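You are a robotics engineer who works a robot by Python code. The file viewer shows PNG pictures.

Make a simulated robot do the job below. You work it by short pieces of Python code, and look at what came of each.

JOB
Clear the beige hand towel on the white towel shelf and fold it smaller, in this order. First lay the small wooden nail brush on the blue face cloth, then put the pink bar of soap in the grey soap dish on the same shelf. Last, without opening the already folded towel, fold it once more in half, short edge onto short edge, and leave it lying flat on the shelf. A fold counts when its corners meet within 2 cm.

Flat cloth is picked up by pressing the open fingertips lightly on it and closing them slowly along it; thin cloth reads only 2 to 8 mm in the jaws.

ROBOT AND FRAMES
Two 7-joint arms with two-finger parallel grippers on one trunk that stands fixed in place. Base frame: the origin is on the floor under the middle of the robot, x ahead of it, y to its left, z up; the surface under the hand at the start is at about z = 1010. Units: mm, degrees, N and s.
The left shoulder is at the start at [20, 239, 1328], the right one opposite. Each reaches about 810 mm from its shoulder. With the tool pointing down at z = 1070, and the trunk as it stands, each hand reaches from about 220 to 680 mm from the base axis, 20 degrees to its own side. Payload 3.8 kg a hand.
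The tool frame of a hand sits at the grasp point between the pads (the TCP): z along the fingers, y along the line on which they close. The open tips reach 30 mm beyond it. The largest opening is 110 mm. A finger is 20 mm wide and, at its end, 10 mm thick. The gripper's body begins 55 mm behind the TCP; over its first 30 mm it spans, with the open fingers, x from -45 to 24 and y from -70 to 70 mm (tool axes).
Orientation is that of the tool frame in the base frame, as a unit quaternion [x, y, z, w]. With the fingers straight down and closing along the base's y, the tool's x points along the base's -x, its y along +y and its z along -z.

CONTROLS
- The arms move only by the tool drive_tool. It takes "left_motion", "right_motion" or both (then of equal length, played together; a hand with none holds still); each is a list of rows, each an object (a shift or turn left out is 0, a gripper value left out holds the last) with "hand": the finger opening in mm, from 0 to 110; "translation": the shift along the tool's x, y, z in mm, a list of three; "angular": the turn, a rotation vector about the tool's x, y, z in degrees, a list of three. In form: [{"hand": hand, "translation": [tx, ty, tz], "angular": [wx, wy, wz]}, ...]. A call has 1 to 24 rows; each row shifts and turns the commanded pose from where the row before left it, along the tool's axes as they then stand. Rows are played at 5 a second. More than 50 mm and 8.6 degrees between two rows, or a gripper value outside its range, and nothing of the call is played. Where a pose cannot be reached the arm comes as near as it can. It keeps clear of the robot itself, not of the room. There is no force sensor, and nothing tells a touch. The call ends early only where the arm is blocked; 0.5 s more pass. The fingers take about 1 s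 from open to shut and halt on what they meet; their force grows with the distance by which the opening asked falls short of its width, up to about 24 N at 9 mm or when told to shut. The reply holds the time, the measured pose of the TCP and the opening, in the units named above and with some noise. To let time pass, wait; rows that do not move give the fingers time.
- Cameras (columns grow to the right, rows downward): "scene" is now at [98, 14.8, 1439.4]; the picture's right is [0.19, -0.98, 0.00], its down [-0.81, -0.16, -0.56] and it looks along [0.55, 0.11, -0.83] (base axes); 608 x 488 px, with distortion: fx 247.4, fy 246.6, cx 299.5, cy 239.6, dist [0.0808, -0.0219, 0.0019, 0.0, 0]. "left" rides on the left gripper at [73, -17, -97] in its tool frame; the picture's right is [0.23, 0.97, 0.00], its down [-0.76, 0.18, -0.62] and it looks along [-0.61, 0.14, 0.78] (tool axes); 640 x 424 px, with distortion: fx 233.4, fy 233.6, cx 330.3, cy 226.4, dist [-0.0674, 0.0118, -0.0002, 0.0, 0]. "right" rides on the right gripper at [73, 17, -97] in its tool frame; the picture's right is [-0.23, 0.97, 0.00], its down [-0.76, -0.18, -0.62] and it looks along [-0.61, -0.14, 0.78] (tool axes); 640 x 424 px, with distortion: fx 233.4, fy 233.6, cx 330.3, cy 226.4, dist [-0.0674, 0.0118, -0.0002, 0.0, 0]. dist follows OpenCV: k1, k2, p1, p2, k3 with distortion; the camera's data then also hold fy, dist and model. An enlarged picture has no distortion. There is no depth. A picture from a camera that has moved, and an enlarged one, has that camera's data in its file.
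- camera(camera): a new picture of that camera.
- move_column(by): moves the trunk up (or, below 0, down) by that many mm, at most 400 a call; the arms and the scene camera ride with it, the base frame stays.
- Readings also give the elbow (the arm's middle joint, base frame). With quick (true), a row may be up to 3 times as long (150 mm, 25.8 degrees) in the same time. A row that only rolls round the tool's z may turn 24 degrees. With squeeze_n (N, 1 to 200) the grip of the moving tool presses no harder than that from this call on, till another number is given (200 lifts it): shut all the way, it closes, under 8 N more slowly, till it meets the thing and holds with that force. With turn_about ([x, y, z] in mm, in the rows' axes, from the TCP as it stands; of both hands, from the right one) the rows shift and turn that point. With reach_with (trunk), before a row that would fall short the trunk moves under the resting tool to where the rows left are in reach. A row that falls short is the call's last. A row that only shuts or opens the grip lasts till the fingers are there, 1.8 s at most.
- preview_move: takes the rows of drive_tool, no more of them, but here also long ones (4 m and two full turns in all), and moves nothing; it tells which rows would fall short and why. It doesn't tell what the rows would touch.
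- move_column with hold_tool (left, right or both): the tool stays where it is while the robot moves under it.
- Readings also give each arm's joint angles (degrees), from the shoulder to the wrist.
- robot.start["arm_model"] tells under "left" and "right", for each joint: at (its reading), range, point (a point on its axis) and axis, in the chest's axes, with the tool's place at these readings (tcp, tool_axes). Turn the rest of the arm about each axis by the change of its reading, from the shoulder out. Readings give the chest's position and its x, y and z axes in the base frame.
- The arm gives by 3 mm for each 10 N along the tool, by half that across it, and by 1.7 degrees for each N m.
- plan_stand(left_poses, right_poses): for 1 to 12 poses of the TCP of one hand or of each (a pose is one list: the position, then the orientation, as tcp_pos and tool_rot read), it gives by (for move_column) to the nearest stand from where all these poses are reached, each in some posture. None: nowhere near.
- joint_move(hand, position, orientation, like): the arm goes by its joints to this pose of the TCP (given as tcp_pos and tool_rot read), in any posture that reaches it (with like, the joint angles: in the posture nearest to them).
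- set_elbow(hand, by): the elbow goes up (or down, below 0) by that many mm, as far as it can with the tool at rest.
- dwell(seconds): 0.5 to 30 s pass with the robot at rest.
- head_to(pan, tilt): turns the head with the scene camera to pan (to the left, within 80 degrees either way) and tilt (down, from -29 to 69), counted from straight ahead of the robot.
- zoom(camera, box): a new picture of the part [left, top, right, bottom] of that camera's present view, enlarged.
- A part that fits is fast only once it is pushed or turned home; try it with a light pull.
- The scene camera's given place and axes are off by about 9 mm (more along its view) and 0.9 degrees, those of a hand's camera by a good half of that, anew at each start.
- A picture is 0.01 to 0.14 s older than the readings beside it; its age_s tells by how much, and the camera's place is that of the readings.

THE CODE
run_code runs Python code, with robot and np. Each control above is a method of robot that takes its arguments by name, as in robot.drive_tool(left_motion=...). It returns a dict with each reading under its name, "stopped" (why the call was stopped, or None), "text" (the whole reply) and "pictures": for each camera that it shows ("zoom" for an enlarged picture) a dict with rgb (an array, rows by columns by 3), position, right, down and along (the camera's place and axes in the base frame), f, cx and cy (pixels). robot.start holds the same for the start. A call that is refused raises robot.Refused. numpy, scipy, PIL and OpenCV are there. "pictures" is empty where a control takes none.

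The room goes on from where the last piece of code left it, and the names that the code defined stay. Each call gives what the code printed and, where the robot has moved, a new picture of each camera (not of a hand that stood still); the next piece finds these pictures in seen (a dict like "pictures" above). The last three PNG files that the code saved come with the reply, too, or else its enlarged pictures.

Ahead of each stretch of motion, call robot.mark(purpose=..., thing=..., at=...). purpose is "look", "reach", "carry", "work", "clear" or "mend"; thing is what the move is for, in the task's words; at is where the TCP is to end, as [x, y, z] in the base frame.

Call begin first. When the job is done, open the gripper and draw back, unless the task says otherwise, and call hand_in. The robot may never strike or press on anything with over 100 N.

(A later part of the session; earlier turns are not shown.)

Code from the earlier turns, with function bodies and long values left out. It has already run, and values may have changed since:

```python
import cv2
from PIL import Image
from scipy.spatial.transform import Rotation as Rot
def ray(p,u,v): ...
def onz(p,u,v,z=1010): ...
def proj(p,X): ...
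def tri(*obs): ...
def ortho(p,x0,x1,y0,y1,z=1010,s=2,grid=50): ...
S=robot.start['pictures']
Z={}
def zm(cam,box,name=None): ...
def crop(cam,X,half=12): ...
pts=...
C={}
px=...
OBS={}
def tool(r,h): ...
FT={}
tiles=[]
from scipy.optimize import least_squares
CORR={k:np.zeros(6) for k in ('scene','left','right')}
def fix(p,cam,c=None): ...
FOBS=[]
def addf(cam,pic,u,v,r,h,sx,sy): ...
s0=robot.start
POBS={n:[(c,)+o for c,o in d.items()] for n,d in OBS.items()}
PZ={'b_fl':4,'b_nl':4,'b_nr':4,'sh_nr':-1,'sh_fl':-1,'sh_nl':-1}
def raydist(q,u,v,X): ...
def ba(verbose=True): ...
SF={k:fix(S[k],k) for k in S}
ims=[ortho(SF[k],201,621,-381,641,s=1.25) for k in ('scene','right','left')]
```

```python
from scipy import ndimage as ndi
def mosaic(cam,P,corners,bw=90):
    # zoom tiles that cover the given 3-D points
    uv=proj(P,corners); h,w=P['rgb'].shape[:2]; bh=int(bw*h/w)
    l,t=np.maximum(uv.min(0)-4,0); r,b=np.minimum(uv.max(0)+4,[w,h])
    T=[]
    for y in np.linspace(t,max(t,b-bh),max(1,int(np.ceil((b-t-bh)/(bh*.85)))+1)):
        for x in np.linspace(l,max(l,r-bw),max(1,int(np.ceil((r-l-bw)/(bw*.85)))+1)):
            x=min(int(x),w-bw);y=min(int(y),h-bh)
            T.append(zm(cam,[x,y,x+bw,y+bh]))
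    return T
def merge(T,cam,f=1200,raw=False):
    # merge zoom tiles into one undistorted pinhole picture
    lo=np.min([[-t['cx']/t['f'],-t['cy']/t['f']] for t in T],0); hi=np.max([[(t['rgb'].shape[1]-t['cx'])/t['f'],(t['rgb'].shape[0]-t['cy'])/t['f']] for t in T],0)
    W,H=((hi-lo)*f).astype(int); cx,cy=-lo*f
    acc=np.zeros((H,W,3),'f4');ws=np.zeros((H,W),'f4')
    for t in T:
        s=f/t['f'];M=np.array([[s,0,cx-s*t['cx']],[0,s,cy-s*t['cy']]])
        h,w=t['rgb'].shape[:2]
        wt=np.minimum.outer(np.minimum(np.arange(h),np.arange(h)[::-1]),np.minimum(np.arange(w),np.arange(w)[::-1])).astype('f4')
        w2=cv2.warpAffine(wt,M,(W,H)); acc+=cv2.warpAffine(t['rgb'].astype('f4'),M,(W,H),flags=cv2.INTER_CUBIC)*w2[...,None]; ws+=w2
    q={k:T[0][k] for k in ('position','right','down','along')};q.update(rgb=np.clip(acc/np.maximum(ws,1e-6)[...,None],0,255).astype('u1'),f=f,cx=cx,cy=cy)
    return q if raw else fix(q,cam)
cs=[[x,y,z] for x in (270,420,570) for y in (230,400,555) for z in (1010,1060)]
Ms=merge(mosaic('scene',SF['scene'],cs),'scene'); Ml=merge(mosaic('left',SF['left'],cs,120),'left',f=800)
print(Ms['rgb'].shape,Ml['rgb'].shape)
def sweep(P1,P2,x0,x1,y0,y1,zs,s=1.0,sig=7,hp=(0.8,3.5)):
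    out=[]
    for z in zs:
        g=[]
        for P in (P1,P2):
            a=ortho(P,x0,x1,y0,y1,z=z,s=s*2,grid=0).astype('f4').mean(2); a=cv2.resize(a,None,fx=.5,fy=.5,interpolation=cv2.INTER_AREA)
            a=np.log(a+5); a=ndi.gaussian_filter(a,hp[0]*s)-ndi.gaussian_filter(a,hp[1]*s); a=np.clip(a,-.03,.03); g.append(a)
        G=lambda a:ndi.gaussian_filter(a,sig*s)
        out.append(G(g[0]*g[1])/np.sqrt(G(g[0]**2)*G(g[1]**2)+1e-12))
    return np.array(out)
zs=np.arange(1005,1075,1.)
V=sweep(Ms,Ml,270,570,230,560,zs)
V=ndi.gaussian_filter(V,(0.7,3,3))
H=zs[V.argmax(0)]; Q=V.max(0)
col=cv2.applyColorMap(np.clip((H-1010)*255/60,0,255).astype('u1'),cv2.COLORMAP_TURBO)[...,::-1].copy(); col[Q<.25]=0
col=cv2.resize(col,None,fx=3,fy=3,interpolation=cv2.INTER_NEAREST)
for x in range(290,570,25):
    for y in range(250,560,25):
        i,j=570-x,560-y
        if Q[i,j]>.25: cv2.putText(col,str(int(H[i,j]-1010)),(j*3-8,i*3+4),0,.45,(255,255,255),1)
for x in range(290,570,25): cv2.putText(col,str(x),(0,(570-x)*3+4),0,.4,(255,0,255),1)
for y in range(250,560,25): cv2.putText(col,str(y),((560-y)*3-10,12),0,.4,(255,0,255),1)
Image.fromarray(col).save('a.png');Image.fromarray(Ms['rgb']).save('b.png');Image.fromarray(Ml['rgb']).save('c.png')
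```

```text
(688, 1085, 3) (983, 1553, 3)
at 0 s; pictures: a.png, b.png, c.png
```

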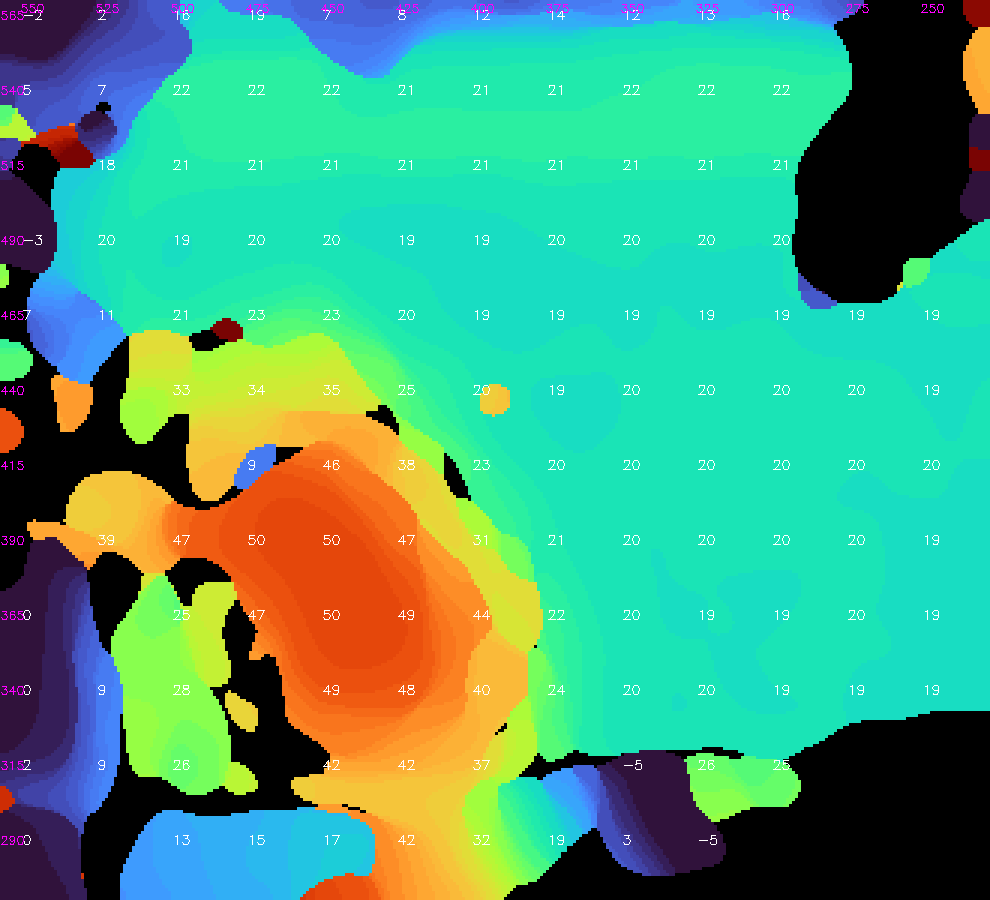

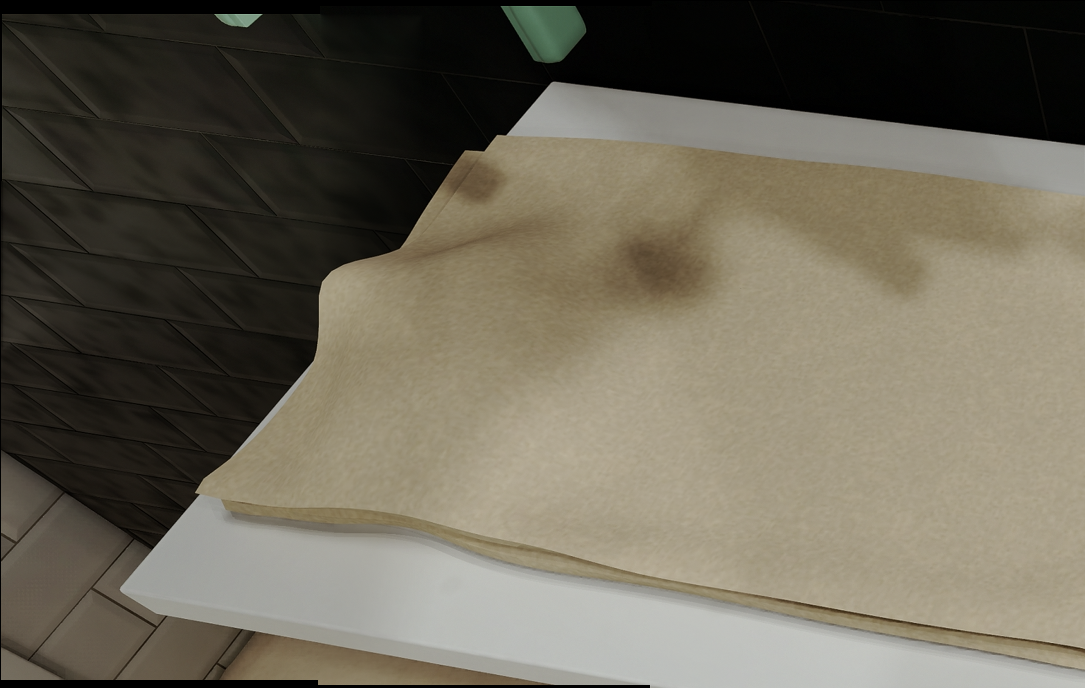

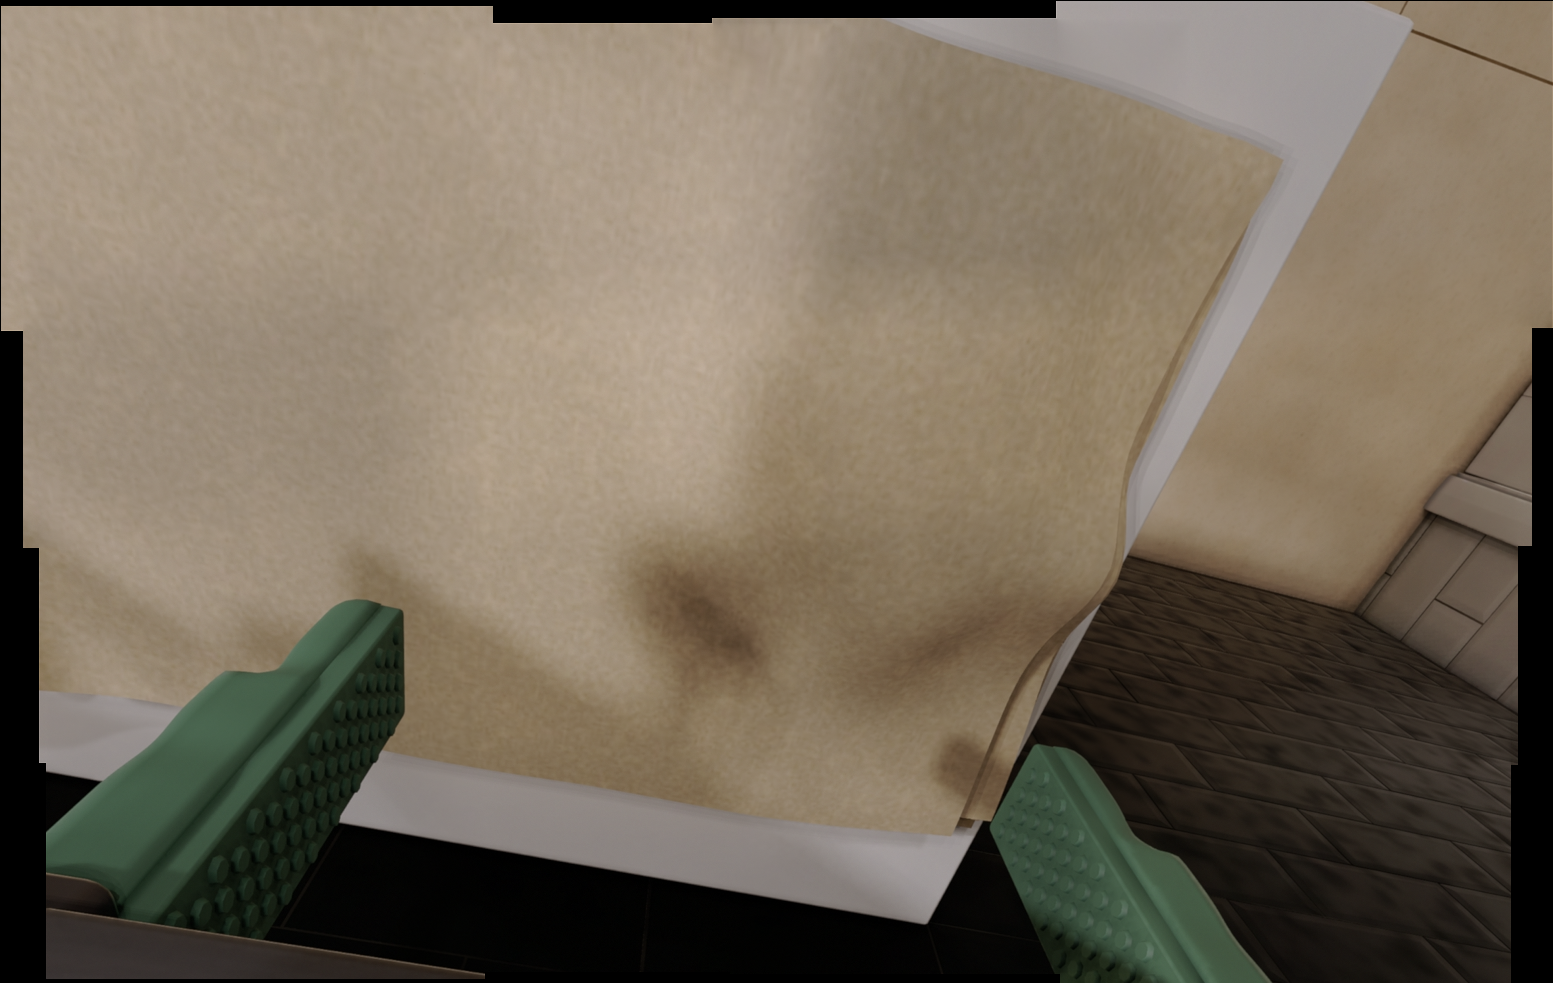

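```python
rows=[]
for z in (1032,1038,1044):
    rows.append(np.hstack([ortho(fix(Z[k],c),451,561,11,151,z=z,s=3,grid=20) for k,c in (('s_brush','scene'),('r_brush','right'),('l_brush','left'))]))
Image.fromarray(np.vstack(rows)).save('a.png')
print('room corner',onz(SF['left'],510,157,0), onz(SF['left'],447,143,0))
AM=robot.start['arm_model']
def fk(h,q,chest=(0.8,-0.8,1328.),pts=False):
    m=AM[h];R=np.eye(3);t=np.zeros(3);P=[]
    for i in range(7):
        a=np.array(m['axis'][i]);a=a/np.linalg.norm(a);p=np.array(m['point'][i])
        P.append(R@p+t+chest)
        Ri=Rot.from_rotvec(a*np.radians(q[i]-m['at'][i])).as_matrix()
        t=t+R@(p-Ri@p);R=R@Ri
    X=R@np.array(m['tcp'])+t+chest; A=R@np.array(m['tool_axes']).T
    return (X,A,P) if pts else (X,A)
def ik(h,X,A,q0,chest=(0.8,-0.8,1328.),w=0.002,marg=3):
    rg=np.array(AM[h]['range']);lo,hi=rg[:,0]+marg,rg[:,1]-marg
    q0=np.clip(q0,lo+.01,hi-.01)
    def r(q):
        x,a=fk(h,q,chest);return np.concatenate([x-X,np.degrees(Rot.from_matrix(a@A.T).as_rotvec())*3,w*(q-q0)])
    s=least_squares(r,q0,bounds=(lo,hi),max_nfev=80)
    return s.x,np.linalg.norm(s.fun[:6])
def ori(zdir,ydir):
    z=np.array(zdir,float);z/=np.linalg.norm(z);y=np.array(ydir,float);y-=z*(y@z);y/=np.linalg.norm(y)
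    return np.stack([np.cross(y,z),y,z],1)
def Q4(A): return Rot.from_matrix(A).as_quat().tolist()
for tilt in (0,20,35,50):
    A=ori([0,np.sin(np.radians(tilt)),-np.cos(np.radians(tilt))],[0,1,0.001])
    out=[]
    for y in (150,200,250,300,350,400):
        r=robot.plan_stand(right_poses=[[305,y,1075]+Q4(A)])
        out.append((y,r.get('by',r['text'][:60])))
    print(tilt,out)
print(r)
```

```text
room corner [ 585.8 1553.3    0. ] [ 609.7 1127.5    0. ]
0 [(150, 0.0), (200, 0.0), (250, None), (300, None), (350, None), (400, None)]
20 [(150, 0.0), (200, 0.0), (250, 0.0), (300, None), (350, None), (400, None)]
35 [(150, 0.0), (200, 0.0), (250, 0.0), (300, -100.0), (350, None), (400, None)]
50 [(150, 0.0), (200, 0.0), (250, 0.0), (300, 0.0), (350, -100.0), (400, None)]
{'stopped': None, 'text': 'by: None', 'by': None, 'pictures': {}}
at 0 s; pictures: scene, a.png
```

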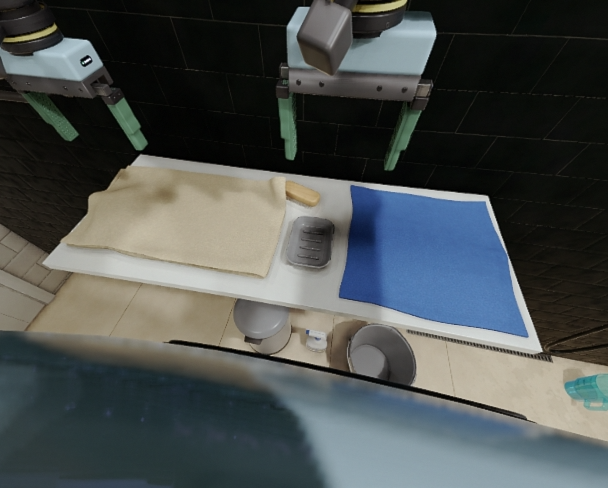

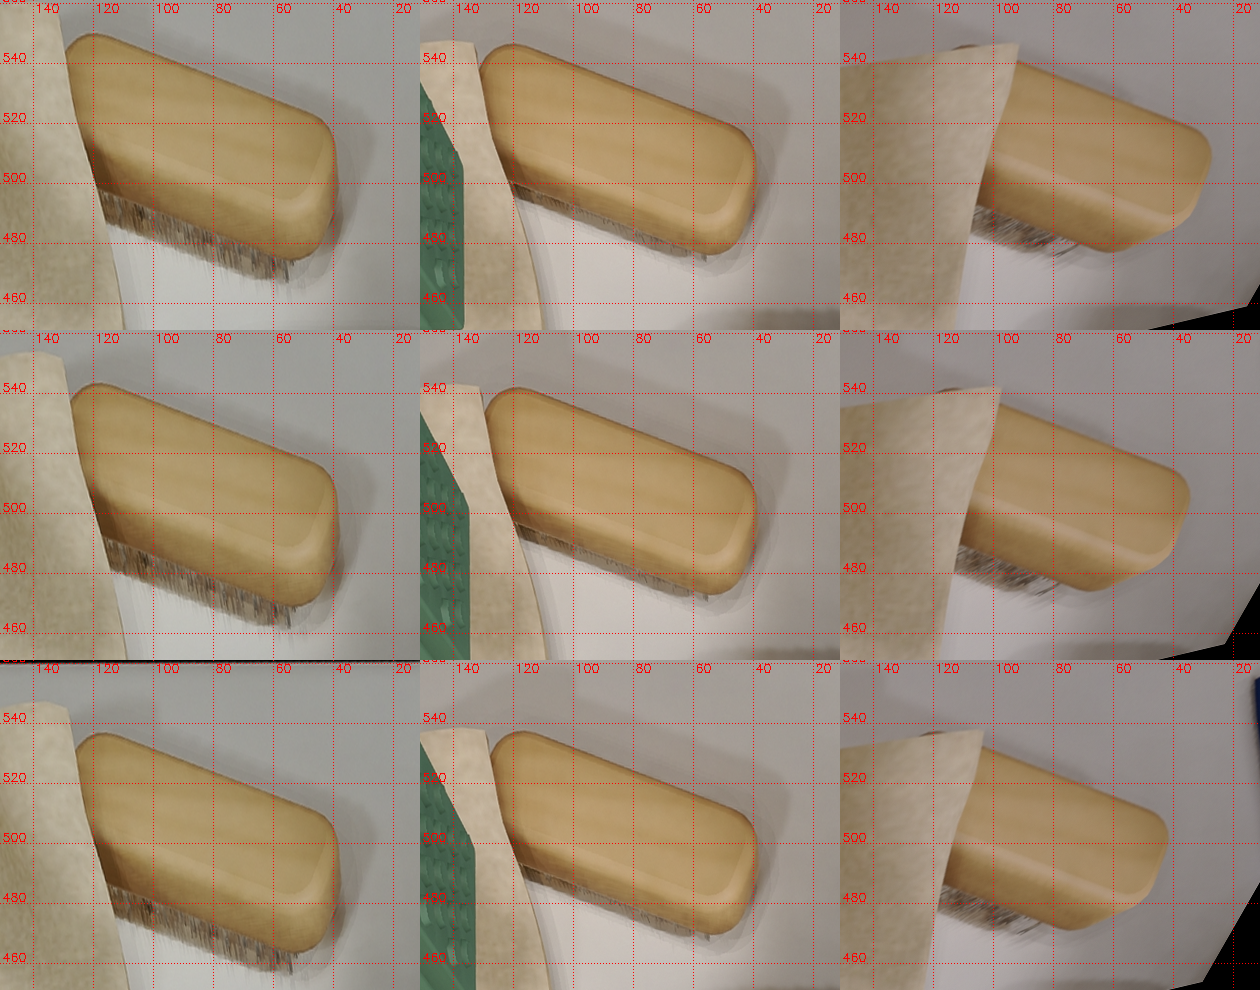

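```python
from scipy.interpolate import CubicSpline, PchipInterpolator
from scipy.spatial.transform import Slerp
CMD={h:[np.array(robot.start[h+'_tcp_pos'],float),Rot.from_quat(robot.start[h+'_tool_rot']).as_matrix(),110.] for h in ('left','right')}
LAST=robot.start
def path(h,W,n=None,v=40,w=7.5,ease=True,start=None):
    # W: waypoints (pos, A or None, grip or None); returns list of poses on a smooth curve
    K=[list(start or CMD[h])]
    for p,A,g in W: K.append([K[-1][0] if p is None else np.array(p,float),K[-1][1] if A is None else A,K[-1][2] if g is None else float(g)])
    d=[max(np.linalg.norm(b[0]-a[0])/v,np.degrees(Rot.from_matrix(a[1].T@b[1]).magnitude())/w,1e-3) for a,b in zip(K,K[1:])]
    s=np.r_[0,np.cumsum(d)]
    if n is None: n=max(1,int(np.ceil(s[-1]*(1.2 if ease else 1)))+(1 if ease else 0))
    t=np.arange(1,n+1)/n
    if ease and n>2:
        sp=np.minimum(1,np.minimum(np.arange(n)+1,n-np.arange(n))/2.2);t=np.cumsum(sp)/sp.sum()
    t=np.clip(t*s[-1],0,s[-1])
    P=PchipInterpolator(s,np.array([k[0] for k in K]))(t); R=Slerp(s,Rot.from_matrix(np.array([k[1] for k in K])))(t).as_matrix(); G=np.interp(t,s,[k[2] for k in K])
    return [[p,a,g] for p,a,g in zip(P,R,G)]
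def rows(h,poses):
    p,A,g=CMD[h];out=[]
    for q,B,gg in poses:
        out.append({'hand':float(np.clip(gg,0,110)),'translation':(A.T@(q-p)).tolist(),'angular':np.degrees(Rot.from_matrix(A.T@B).as_rotvec()).tolist()});p,A=q,B
    return out
def report(r,hs=('left','right')):
    for h in hs:
        p,R=tool(r,h)
        print(h,'tcp',p,'err',p-CMD[h][0],'rot err %.1f'%np.degrees((R.inv()*Rot.from_matrix(CMD[h][1])).magnitude()),'grip',r[h+'_grip_width'],'q',r[h+'_joint angles'],'elbow',r[h+'_elbow'])
    print('t',r['time_s'],'stopped',r['stopped'],'chest',r['chest position'])
def prev(**P):
    r=robot.preview_move(**{h+'_motion':rows(h,p) for h,p in P.items()});print(r['text']);return r
def go(squeeze_n=None,quiet=False,**P):
    global LAST
    n=max(len(p) for p in P.values())
    P={h:p+[p[-1]]*(n-len(p)) for h,p in P.items()}
    for i in range(0,n,24):
        kw={h+'_motion':rows(h,p[i:i+24]) for h,p in P.items()}
        if squeeze_n: kw['squeeze_n']=squeeze_n
        r=robot.drive_tool(**kw);LAST=r
        for h,p in P.items(): CMD[h]=list(p[i:i+24][-1])
        if r['stopped']: print('STOPPED',r['text']);break
    if not quiet: report(r,list(P))
    return r
bl=np.array([0.35,0.937,0]);bw=np.array([0.937,-0.35,0])
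t=np.radians(5)
A_b=ori(np.array([0,0,-1.])*np.cos(t)+bw*np.sin(t),-bw)
G_b=np.array([506,72,1048.])
pre=G_b-A_b[:,2]*75
P=path('right',[(pre+[-25,-8,45],None,None),(pre,A_b,66)])
P=path('right',[(pre,A_b,66)])
print(len(P));prev(right=P+path('right',[(G_b,None,None)],start=P[-1]))
robot.mark(purpose='reach',thing='small wooden nail brush',at=G_b.tolist())
r=go(right=P)
```

```text
13
right hand would fall short: row 12, 13, 16, 17 (row 12: joint 7 at its end (1 is at the shoulder); short by 14.0 mm and 4.0 degrees; another posture of the arm reaches the last pose; with reach_with the robot looks for a place from which the rows are in reach)
right tcp [ 485.8   67.7 1136.8] err [-14.1  -6.6  14.1] rot err 7.1 grip 68.1 q [91.3, -2.5, -92.5, 67.1, -92.1, 88.4, -172.8] elbow [340.1, -196.7, 1333.5]
t 2.7 stopped None chest [0.9, -0.8, 1328.0]
at 3 s; pictures: scene, right
```

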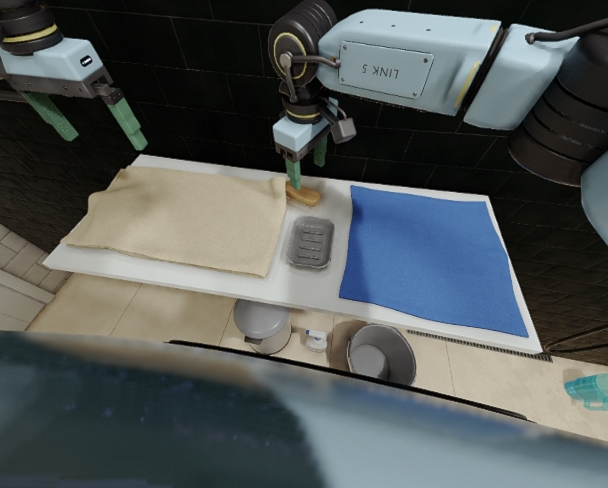

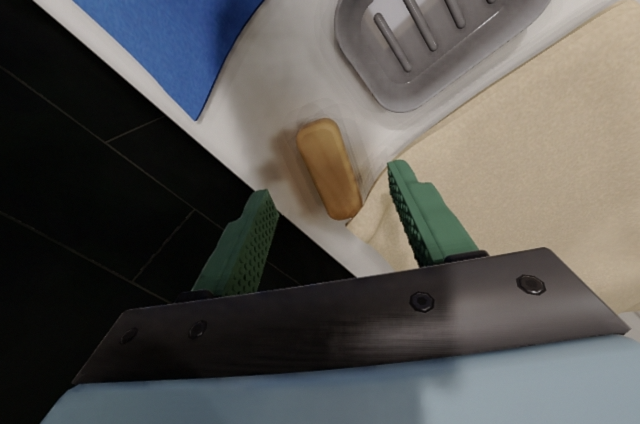

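```python
print(LAST['text'])
def sync(h,r=None):
    r=r or LAST;p,R=tool(r,h);CMD[h]=[p,R.as_matrix(),CMD[h][2]]
sync('right');print(CMD['right'][1].round(3).tolist())
q=np.array(LAST['right_joint angles'])
print(fk('right',q)[0])
R1=fix(seen['right'],'right')
Image.fromarray(np.hstack([ortho(R1,451,561,11,151,z=z,s=3,grid=20) for z in (1034,1040)])).save('a.png')
zz=zm('right',[300,120,460,260]);Z['r1']=zz;Image.fromarray(zz['rgb']).save('b.png')
zz=zm('right',[480,0,640,110]);Z['r2']=zz;Image.fromarray(zz['rgb']).save('c.png')
for yaw in (62,66,69.5):
  for tl in (0,8,15):
    c,s=np.cos(np.radians(yaw)),np.sin(np.radians(yaw))
    w_=np.array([s,-c,0]);l_=np.array([c,s,0])
    A=ori(np.array([0,0,-1.])+w_*np.tan(np.radians(5))+l_*np.tan(np.radians(tl)),-w_)
    qq,e=ik('right',G_b,A,q,marg=0.5)
    pr=robot.preview_move(right_motion=rows('right',path('right',[(G_b,A,66)])))
    print(yaw,tl,qq,round(e,2),pr['text'][:130])
```

```text
time_s: 2.7
left_tcp_pos: [404.1, 390.5, 1224.6]
left_tool_rot: [-0.001, 1.0, 0.0, 0.001]
left_grip_width: 110.2
left_joint angles: [-29.5, 122.4, 26.0, 106.0, 115.3, -75.9, 28.2]
left_elbow: [133.7, 504.7, 1475.9]
right_tcp_pos: [485.8, 67.7, 1136.8]
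right_tool_rot: [-0.518, 0.854, -0.031, 0.022]
right_grip_width: 68.1
right_joint angles: [91.3, -2.5, -92.5, 67.1, -92.1, 88.4, -172.8]
right_elbow: [340.1, -196.7, 1333.5]
right hand out of reach, approached as far as the arm can: row 12 (row 12: joint 7 at its end (1 is at the shoulder); short by 15.0 mm and 4.0 degrees)
right joints allow a turn about the tool's z of: [340.0, 0.0]
trunk travel left (down, up): [-425.0, 145.0]
chest position: [0.9, -0.8, 1328.0]
chest axes: [[1.0, 0.0, -0.0001], [0.0, 1.0, 0.0], [0.0001, 0.0, 1.0]]
head pan, tilt: [10.9, 55.8]
[[-0.462, -0.884, 0.07], [-0.887, 0.461, -0.03], [-0.005, -0.076, -0.997]]
[ 486.3   66.6 1136. ]
62 0 [  88.7   -6.6 -107.1   60.7  -90.    74.1 -171.5] 10.44 right hand would fall short: row 1, 2, 3, 4 (row 1: joint 7 at its end (1 is at the shoulder); short by 5.0 mm and 0.0 degrees; an
62 8 [  89.3   -2.4 -107.4   66.1  -90.    66.4 -171.5] 1.24 every row is in reach
62 15 [  81.2    3.5  -95.2   72.5 -104.1   67.9 -169.5] 0.0 every row is in reach
66 0 [  90.2   -5.9 -109.2   64.   -90.    71.6 -171.5] 17.17 right hand would fall short: row 1, 2, 3, 4 (row 1: joint 7 at its end (1 is at the shoulder); short by 11.0 mm and 1.0 degrees; a
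66 8 [  90.9   -1.9 -109.8   68.9  -90.    63.8 -171.5] 8.67 right hand would fall short: row 1, 2, 3, 4 (row 1: joint 7 at its end (1 is at the shoulder); short by 5.0 mm and 1.0 degrees; an
66 15 [  91.4    1.6 -110.8   73.1  -90.    56.1 -171.5] 2.4 every row is in reach
69.5 0 [  91.7   -5.4 -111.3   66.7  -90.    69.3 -171.5] 23.06 right hand would fall short: row 1, 2, 3, 4 (row 1: joint 7 at its end (1 is at the shoulder); short by 12.0 mm and 1.0 degrees; a
69.5 8 [  92.4   -1.6 -112.    71.3  -90.    61.3 -171.5] 15.11 right hand would fall short: row 1, 2, 3, 4 (row 1: joint 7 at its end (1 is at the shoulder); short by 10.0 mm and 1.0 degrees; a
69.5 15 [  93.     1.7 -113.2   75.1  -90.    53.5 -171.5] 9.24 right hand would fall short: row 1, 2, 3, 4 (row 1: joint 7 at its end (1 is at the shoulder); short by 6.0 mm and 1.0 degrees; an
at 3 s; pictures: scene, a.png, b.png, c.png
```

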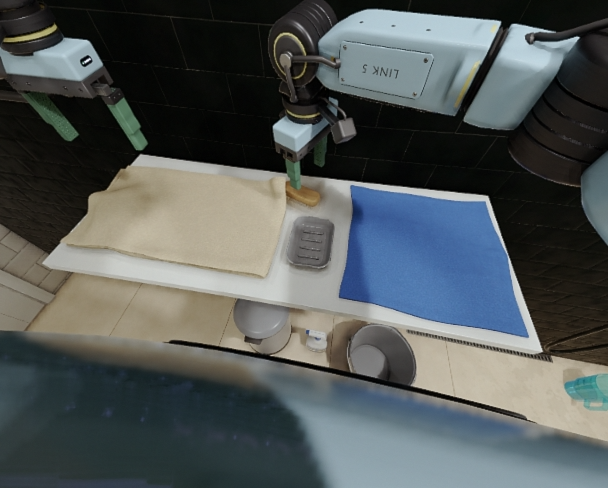

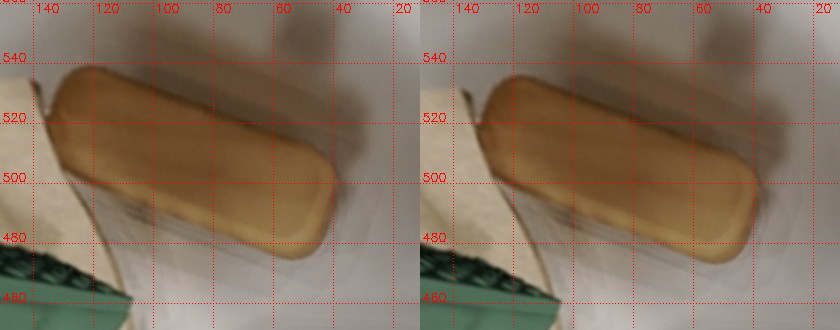

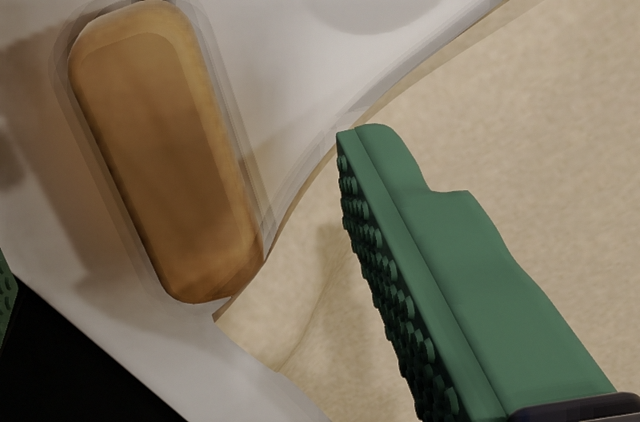

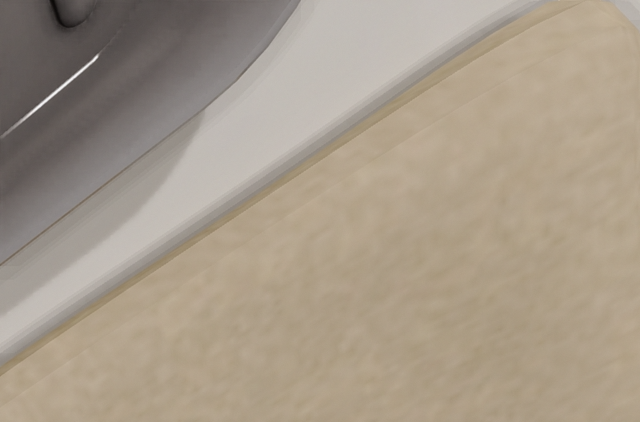

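```python
def ok(**P):
    for i in range(1):
        n=max(len(p) for p in P.values());P={h:p+[p[-1]]*(n-len(p)) for h,p in P.items()}
        if n>24:
            idx=np.unique(np.linspace(0,n-1,24).round().astype(int));P={h:[p[j] for j in idx] for h,p in P.items()}
        t=robot.preview_move(**{h+'_motion':rows(h,p) for h,p in P.items()})['text']
    if 'every row is in reach' not in t or 'short' in t: print('PREVIEW:',t);return False
    return True
def run(squeeze_n=None,quiet=False,**P):
    assert ok(**P),'not in reach'
    return go(squeeze_n=squeeze_n,quiet=quiet,**P)
def grip(h,g,n=1,**kw):
    p,A,g0=CMD[h]
    return go(**{h:[[p,A,g0+(g-g0)*(i+1)/n] for i in range(n)]},**kw)
c,s=np.cos(np.radians(65)),np.sin(np.radians(65))
w_=np.array([s,-c,0]);l_=np.array([c,s,0])
A_b=ori(np.array([0,0,-1.])+w_*np.tan(np.radians(3))+l_*np.tan(np.radians(18)),-w_)
G_b=np.array([502,73,1019.])-30*A_b[:,2]
P1=path('right',[(G_b+[0,0,38],A_b,60)]);P2=path('right',[(G_b,None,None)],start=P1[-1],n=3)
assert ok(right=P1+P2)
robot.mark(purpose='reach',thing='small wooden nail brush',at=G_b.tolist())
r=run(right=P1)
assert np.linalg.norm(tool(r,'right')[0]-CMD['right'][0])<3
R2=fix(robot.camera(camera='right')['pictures']['right'],'right')
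Image.fromarray(np.hstack([ortho(R2,451,561,11,151,z=z,s=3,grid=20) for z in (1034,1040)])).save('a.png')
```

```text
right tcp [ 497.7   64.1 1085. ] err [ 1.  -1.1 -0.5] rot err 0.5 grip 59.8 q [83.4, 8.4, -92.2, 79.7, -101.6, 68.2, -171.5] elbow [340.9, -255.3, 1293.7]
t 4.2 stopped None chest [0.8, -1.1, 1328.0]
at 4 s; pictures: scene, right, a.png
```

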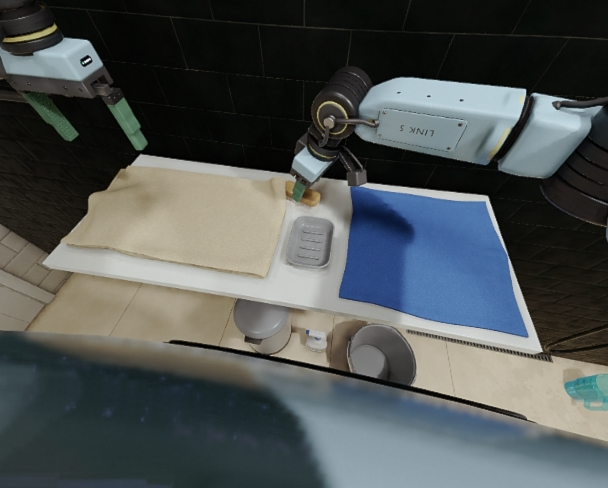

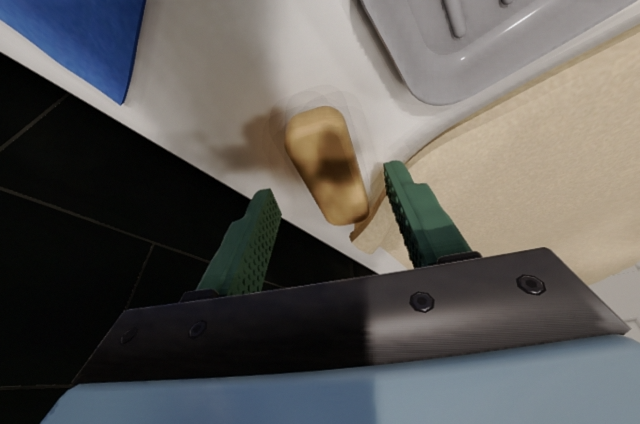

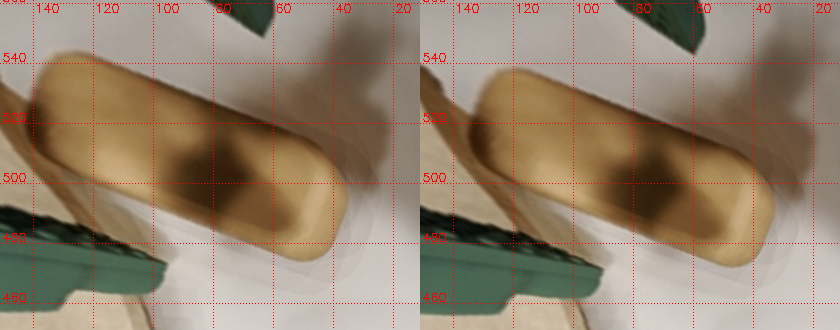

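```python
G_b=G_b+[-1.5,0,0]
r=run(right=path('right',[(G_b,None,None)],n=3))
R3raw=robot.camera(camera='right')['pictures']['right']
za=zm('right',[340,130,490,260]);zb=zm('right',[440,40,640,180])
Image.fromarray(za['rgb']).save('a.png');Image.fromarray(zb['rgb']).save('b.png')
r=grip('right',0,squeeze_n=14)
```

```text
right tcp [ 497.4   64.4 1048.9] err [ 2.2 -0.8  1.4] rot err 0.5 grip 59.8 q [80.2, 7.9, -94.2, 77.8, -104.0, 65.1, -172.1] elbow [338.5, -252.3, 1269.5]
t 5.1 stopped None chest [0.8, -0.9, 1328.0]
right tcp [ 497.2   64.6 1048.8] err [ 2.  -0.6  1.3] rot err 0.5 grip 35.6 q [80.2, 7.8, -94.2, 77.8, -104.0, 65.1, -172.1] elbow [338.5, -252.3, 1269.5]
t 6.7 stopped None chest [0.8, -0.8, 1328.0]
at 7 s; pictures: scene, right, a.png, b.png
```

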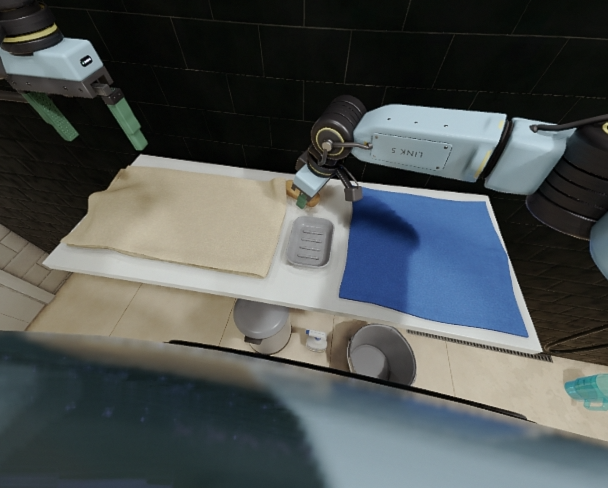

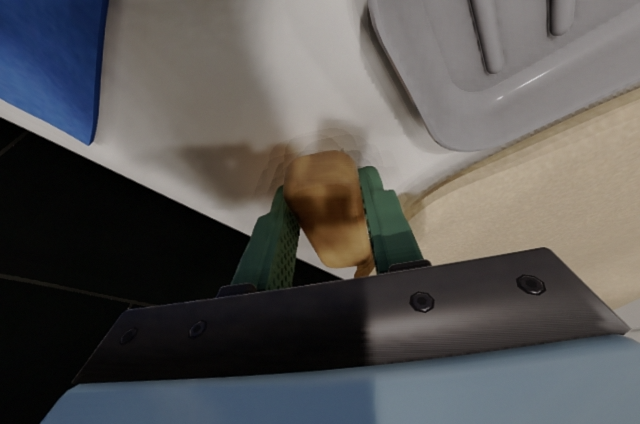

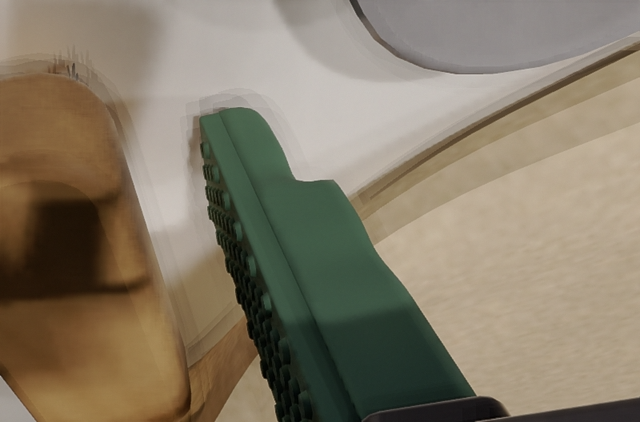

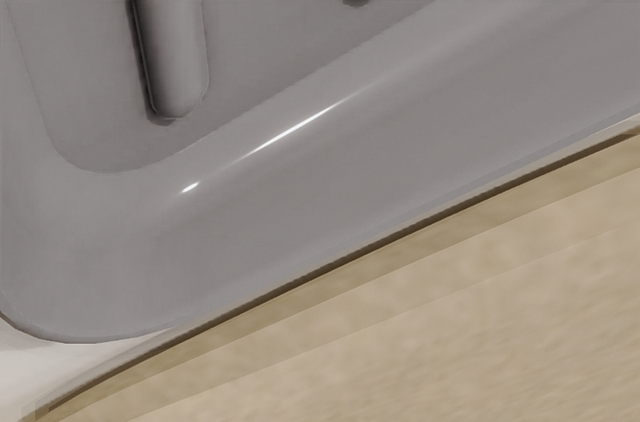

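```python
def Rz(d): return Rot.from_euler('z',d,degrees=True).as_matrix()
def Rx(d): return Rot.from_euler('x',d,degrees=True).as_matrix()
def Ry(d): return Rot.from_euler('y',d,degrees=True).as_matrix()
A_p=Rz(-25)@ori(np.array([0,0,-1.])+l_*np.tan(np.radians(18)),-w_)
T=np.array([440,-185,1053.5])
P=path('right',[(G_b+[-3,-22,6],None,None),(G_b+[-12,-60,42],None,None),(T+[10,35,45],A_p,None),(T+[0,0,12],None,None)],v=32)
P+=path('right',[(T,None,None)],start=P[-1],n=2)
print(len(P))
robot.mark(purpose='carry',thing='small wooden nail brush',at=T.tolist())
r=run(right=P)
za=zm('scene',[370,190,490,290]);Image.fromarray(za['rgb']).save('a.png')
za=zm('scene',[240,150,340,230]);Image.fromarray(za['rgb']).save('b.png')
```

```text
14
right tcp [ 440.6 -186.4 1053.4] err [ 0.6 -1.4 -0.1] rot err 0.5 grip 35.6 q [79.0, 51.9, -93.9, 114.6, -109.9, 65.2, -153.8] elbow [236.9, -473.4, 1283.5]
t 9.9 stopped None chest [0.9, -0.8, 1328.0]
at 10 s; pictures: scene, right, a.png, b.png
```

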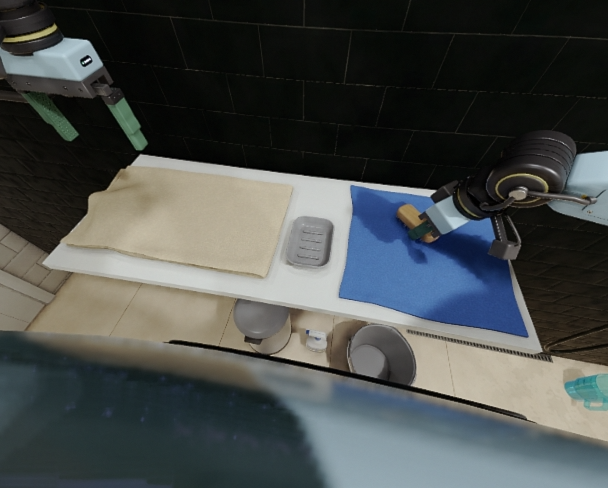

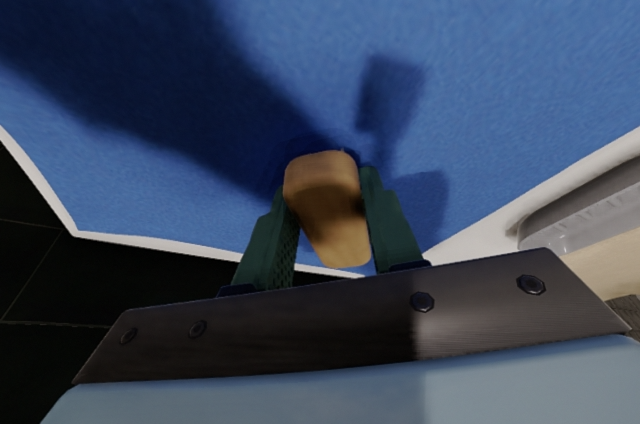

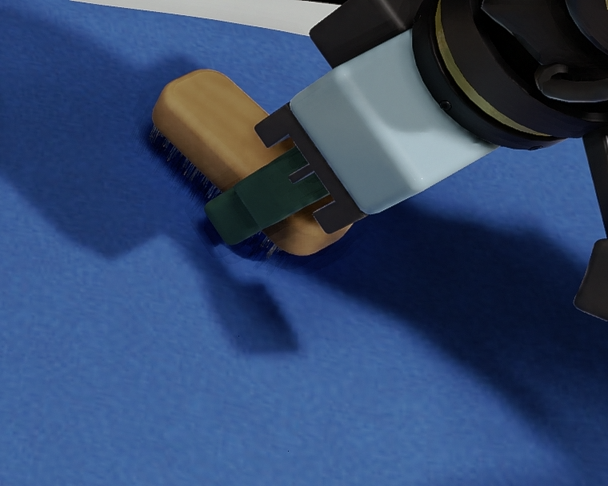

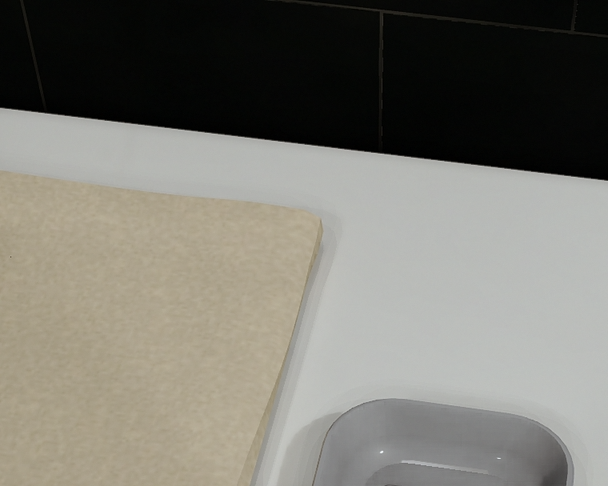

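```python
za=zm('right',[540,170,640,290]);Image.fromarray(za['rgb']).save('a.png')
up=CMD['right'][0]+[-25,-15,105]
robot.mark(purpose='clear',thing='small wooden nail brush',at=up.tolist())
r=grip('right',62,quiet=True)
r=run(right=path('right',[(CMD['right'][0]+[-2,-2,35],None,None),(up,None,None)]))
zb=zm('scene',[240,235,290,285]);Image.fromarray(zb['rgb']).save('b.png')
zb=zm('scene',[55,215,155,275]);Image.fromarray(zb['rgb']).save('c.png')
```

```text
right tcp [ 414.3 -201.5 1158.6] err [-0.7 -1.5  0.1] rot err 0.5 grip 61.7 q [90.8, 58.0, -88.4, 123.4, -96.7, 75.4, -153.7] elbow [218.1, -498.3, 1329.7]
t 12.1 stopped None chest [0.5, 0.5, 1327.2]
at 12 s; pictures: scene, right, a.png, b.png, c.png
```

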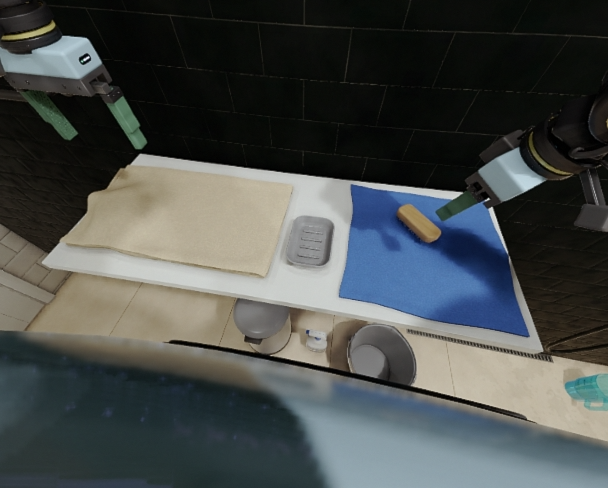

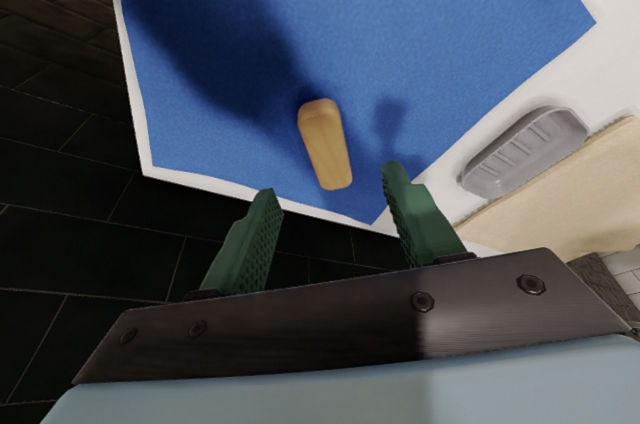

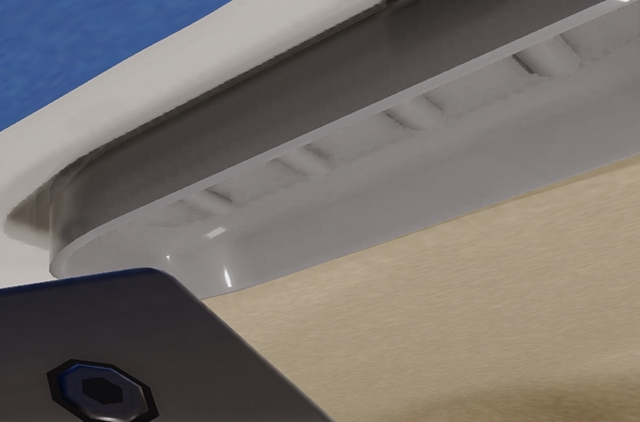

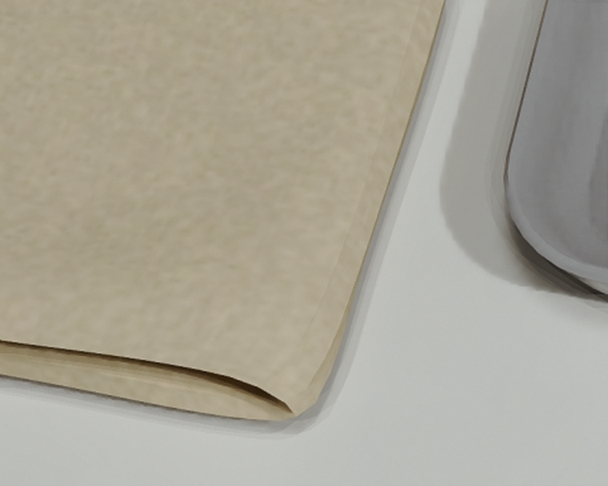

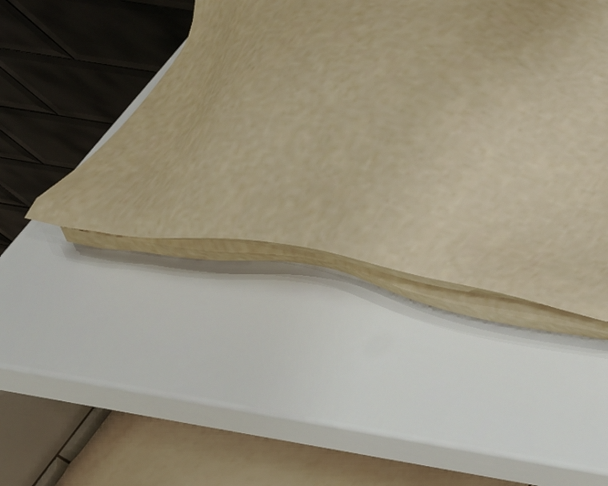

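```python
print('peak',tri((Ms,330,272),(Ml,1112,587)),'far top',tri((Ms,497,135),(Ml,952,834)),'far 2',tri((Ms,465,151),(Ml,992,821)),'near',tri((Ms,196,493),(Ml,1282,159)))
def edge_pose(th,yaw,tip,op):
    # left hand pointing to -y, th degrees below level; tip = inner tip corner line of the lower finger
    A=Rz(yaw)@ori([0,-np.cos(np.radians(th)),-np.sin(np.radians(th))],[0,np.sin(np.radians(th)),-np.cos(np.radians(th))])
    return np.array(tip,float)-A@[0,op/2,30],A
qL=np.array(LAST['left_joint angles'])
for th in (20,28,35,42):
    for yaw in (0,12,25):
        p,A=edge_pose(th,yaw,[402,503,1021],52)
        t=robot.preview_move(left_motion=rows('left',path('left',[(p+[0,45,60],None if 0 else A,52),(p,A,52)],n=12)))['text']
        print(th,yaw,p,robot.plan_stand(left_poses=[p.tolist()+Q4(A)])['by'],ik('left',p,A,qL)[0],round(ik('left',p,A,qL)[1],1),t[:170])
```

```text
peak (array([ 401. ,  525.4, 1051.6]), [1.3, 1.3]) far top (array([ 524.6,  527.1, 1031.3]), [0.6, 0.6]) far 2 (array([ 517.9,  546.2, 1023.6]), [0.1, 0.1]) near (array([ 288.1,  518.3, 1035.6]), [0.1, 0.1])
20 0 [ 402.   522.3 1055.7] None [  61.9   57.7  -90.8   21.8  161.  -112.   -38.4] 10.7 left hand would fall short: row 7, 8, 9, 10, 11 (row 7: joint 1, 5 at its end (1 is at the shoulder); short by 6.0 mm and 3.0 degrees; the last pose is in reach with the 
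20 12 [ 398.   521.9 1055.7] -200.0 [  31.3   53.8   -4.5   36.6  112.1 -112.   -17.1] 0.0 left hand would fall short: row 8, 9, 10, 11 (row 8: joint 1, 5 at its end (1 is at the shoulder); short by 13.0 mm and 6.0 degrees; another posture of the arm reaches th
20 25 [ 393.8  520.5 1055.7] -200.0 [  8.9  58.5   4.   56.9 126.2 -92.6  -7.3] 0.0 left hand would fall short: row 9, 10, 11, 12 (row 9: joint 1, 5 at its end (1 is at the shoulder); short by 19.0 mm and 8.0 degrees; another posture of the arm reaches t
28 0 [ 402.   517.3 1058. ] -200.0 [  50.7   58.1  -47.5   29.5  125.6 -112.   -29.7] 0.0 left hand would fall short: row 8, 9, 10, 11 (row 8: joint 1, 5 at its end (1 is at the shoulder); short by 14.0 mm and 5.0 degrees; another posture of the arm reaches th
28 12 [ 399.  517. 1058.] -200.0 [  25.3   57.9   -6.8   48.9  114.2 -104.6  -12.3] 0.0 left hand would fall short: row 9, 10, 11 (row 9: joint 1, 5 at its end (1 is at the shoulder); short by 18.0 mm and 7.0 degrees; another posture of the arm reaches the l
28 25 [ 396.   515.9 1058. ] -200.0 [  5.8  62.7   2.1  64.2 124.1 -86.8  -3.4] 0.0 left hand would fall short: row 9, 10, 11 (row 9: joint 1, 5 at its end (1 is at the shoulder); short by 6.0 mm and 2.0 degrees; another posture of the arm reaches the la
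35 0 [ 402.   512.7 1059.5] -100.0 [-63.  106.7  25.9  68.8 161.  -74.7 -33.3] 39.5 left hand would fall short: row 8, 9, 10, 12 (row 8: joint 1, 5 at its end (1 is at the shoulder); short by 5.0 mm and 2.0 degrees; another posture of the arm reaches the
35 12 [ 400.   512.5 1059.5] -100.0 [ 22.5  62.3 -10.9  57.3 115.4 -98.2  -9. ] 0.0 left hand would fall short: row 9, 10, 11 (row 9: joint 1, 5 at its end (1 is at the shoulder); short by 10.0 mm and 3.0 degrees; another posture of the arm reaches the l
35 25 [ 397.9  511.8 1059.5] -100.0 [  4.3  66.8  -0.8  69.8 122.3 -81.9   0.2] 0.0 left hand would fall short: row 10, 11 (row 10: joint 1, 5 at its end (1 is at the shoulder); short by 6.0 mm and 1.0 degrees; another posture of the arm reaches the last
42 0 [ 402.   507.9 1060.4] -100.0 [-63.  109.8  23.7  68.2 161.  -73.3 -33.5] 23.6 left hand would fall short: row 9, 10, 12 (row 9: joint 1, 5 at its end (1 is at the shoulder); short by 12.0 mm and 4.0 degrees; another posture of the arm reaches the l
42 12 [ 401.   507.8 1060.4] -100.0 [ 20.   64.1  -9.8  64.5 110.8 -94.9  -4.5] 0.0 left hand would fall short: row 10, 12 (row 10: joint 1, 5 at its end (1 is at the shoulder); short by 10.0 mm and 0.0 degrees; another posture of the arm reaches the las
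42 25 [ 399.9  507.4 1060.4] -100.0 [  4.1  69.3  -2.2  74.7 117.4 -79.2   5.2] 0.0 every row is in reach
at 12 s; pictures: scene
```

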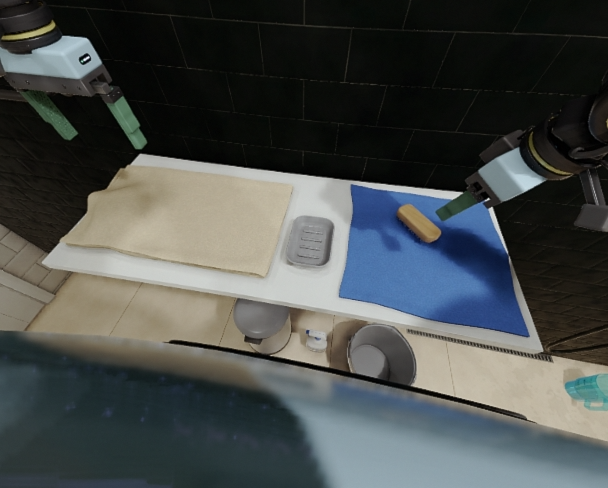

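```python
pg,Ag=edge_pose(33,14,[403,503,1020],54)
ppre=pg-Ag[:,2]*55+[0,5,18]
print(pg,ppre)
for seed in ([20,62,-8,58,117,-97,-7],[0,70,10,62,130,-90,-5]):
    qg,e=ik('left',pg,Ag,np.array(seed,float));qp,e2=ik('left',ppre,Ag,qg);print(qg,e,qp,e2)
    for t in np.linspace(0,1,6):
        X,A,Pp=fk('left',qL+(qp-qL)*t,pts=True);print('  ',X,A[:,2].round(2).tolist(),'elbow',Pp[3])
print(robot.plan_stand(left_poses=[ppre.tolist()+Q4(Ag),pg.tolist()+Q4(Ag)])['by'])
q=qg
for (y,z,phi) in ((505,1100,5),(470,1150,20),(410,1190,40),(340,1200,57),(280,1170,75),(230,1120,90),(200,1085,100)):
    q,e=ik('left',np.array([400,y,z]),Rx(phi)@Ag,q);print(y,z,(Rx(phi)@Ag)[:,2].round(2).tolist(),q,round(e,1))
```

```text
[ 400.5  513.1 1059. ] [ 389.3  562.9 1106.9]
[ 20.7  61.7  -8.5  57.1 116.4 -97.5  -8.3] 8.358110171339711e-06 [  31.6   64.7  -10.7   46.1  114.1 -107.7  -10.9] 0.00010791726439093265
   [ 404.5  389.3 1226.7] [0.0, -0.0, -1.0] elbow [ 133.9  503.2 1475.2]
   [ 400.7  489.4 1255.7] [0.1, -0.11, -0.99] elbow [  84.   535.9 1437.9]
   [ 377.9  565.3 1246.4] [0.18, -0.27, -0.95] elbow [  54.7  555.2 1383.2]
   [ 360.5  604.1 1205.4] [0.23, -0.46, -0.86] elbow [  51.4  560.2 1321.3]
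   [ 363.6  601.7 1151.7] [0.25, -0.65, -0.72] elbow [  74.8  550.7 1263.8]
   [ 389.3  562.9 1106.9] [0.2, -0.81, -0.54] elbow [ 120.4  527.  1221.5]
[ 20.5  61.1  -7.1  57.1 115.3 -98.1  -8. ] 0.00013619103141522483 [  31.4   64.2   -9.5   46.1  113.1 -108.2  -10.7] 0.0001072198457146536
   [ 404.5  389.3 1226.7] [0.0, -0.0, -1.0] elbow [ 133.9  503.2 1475.2]
   [ 401.1  489.6 1256.4] [0.1, -0.11, -0.99] elbow [  83.9  536.  1437.6]
   [ 378.2  565.9 1247.6] [0.18, -0.26, -0.95] elbow [  54.7  555.3 1382.4]
   [ 360.6  604.9 1206.5] [0.24, -0.45, -0.86] elbow [  51.5  560.2 1320.2]
   [ 363.6  602.4 1152.3] [0.25, -0.65, -0.72] elbow [  75.1  550.3 1262.3]
   [ 389.3  562.9 1106.9] [0.2, -0.81, -0.54] elbow [ 121.   526.2 1219.9]
-100.0
505 1100 [0.2, -0.76, -0.61] [ 16.5  66.3  -4.   68.5 116.1 -94.8  -0.5] 0.0
470 1150 [0.2, -0.58, -0.79] [ 12.4  74.5  -1.   89.2 109.9 -87.7  13.9] 0.0
410 1190 [0.2, -0.27, -0.94] [ 30.1  72.2 -11.  108.8  91.  -96.3  35.3] 0.0
340 1200 [0.2, 0.01, -0.98] [  50.8   61.1  -30.1  120.5   75.8 -112.    52. ] 0.0
280 1170 [0.2, 0.32, -0.93] [  79.2   54.4  -73.8  124.5   70.  -112.    69.7] 0.0
230 1120 [0.2, 0.54, -0.81] [  90.5   37.9 -100.8  119.9   67.9 -112.    84.5] 0.0
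200 1085 [0.2, 0.68, -0.71] [  92.4   24.5 -112.9  112.4   69.8 -112.    91.6] 0.0
at 12 s; pictures: scene
```

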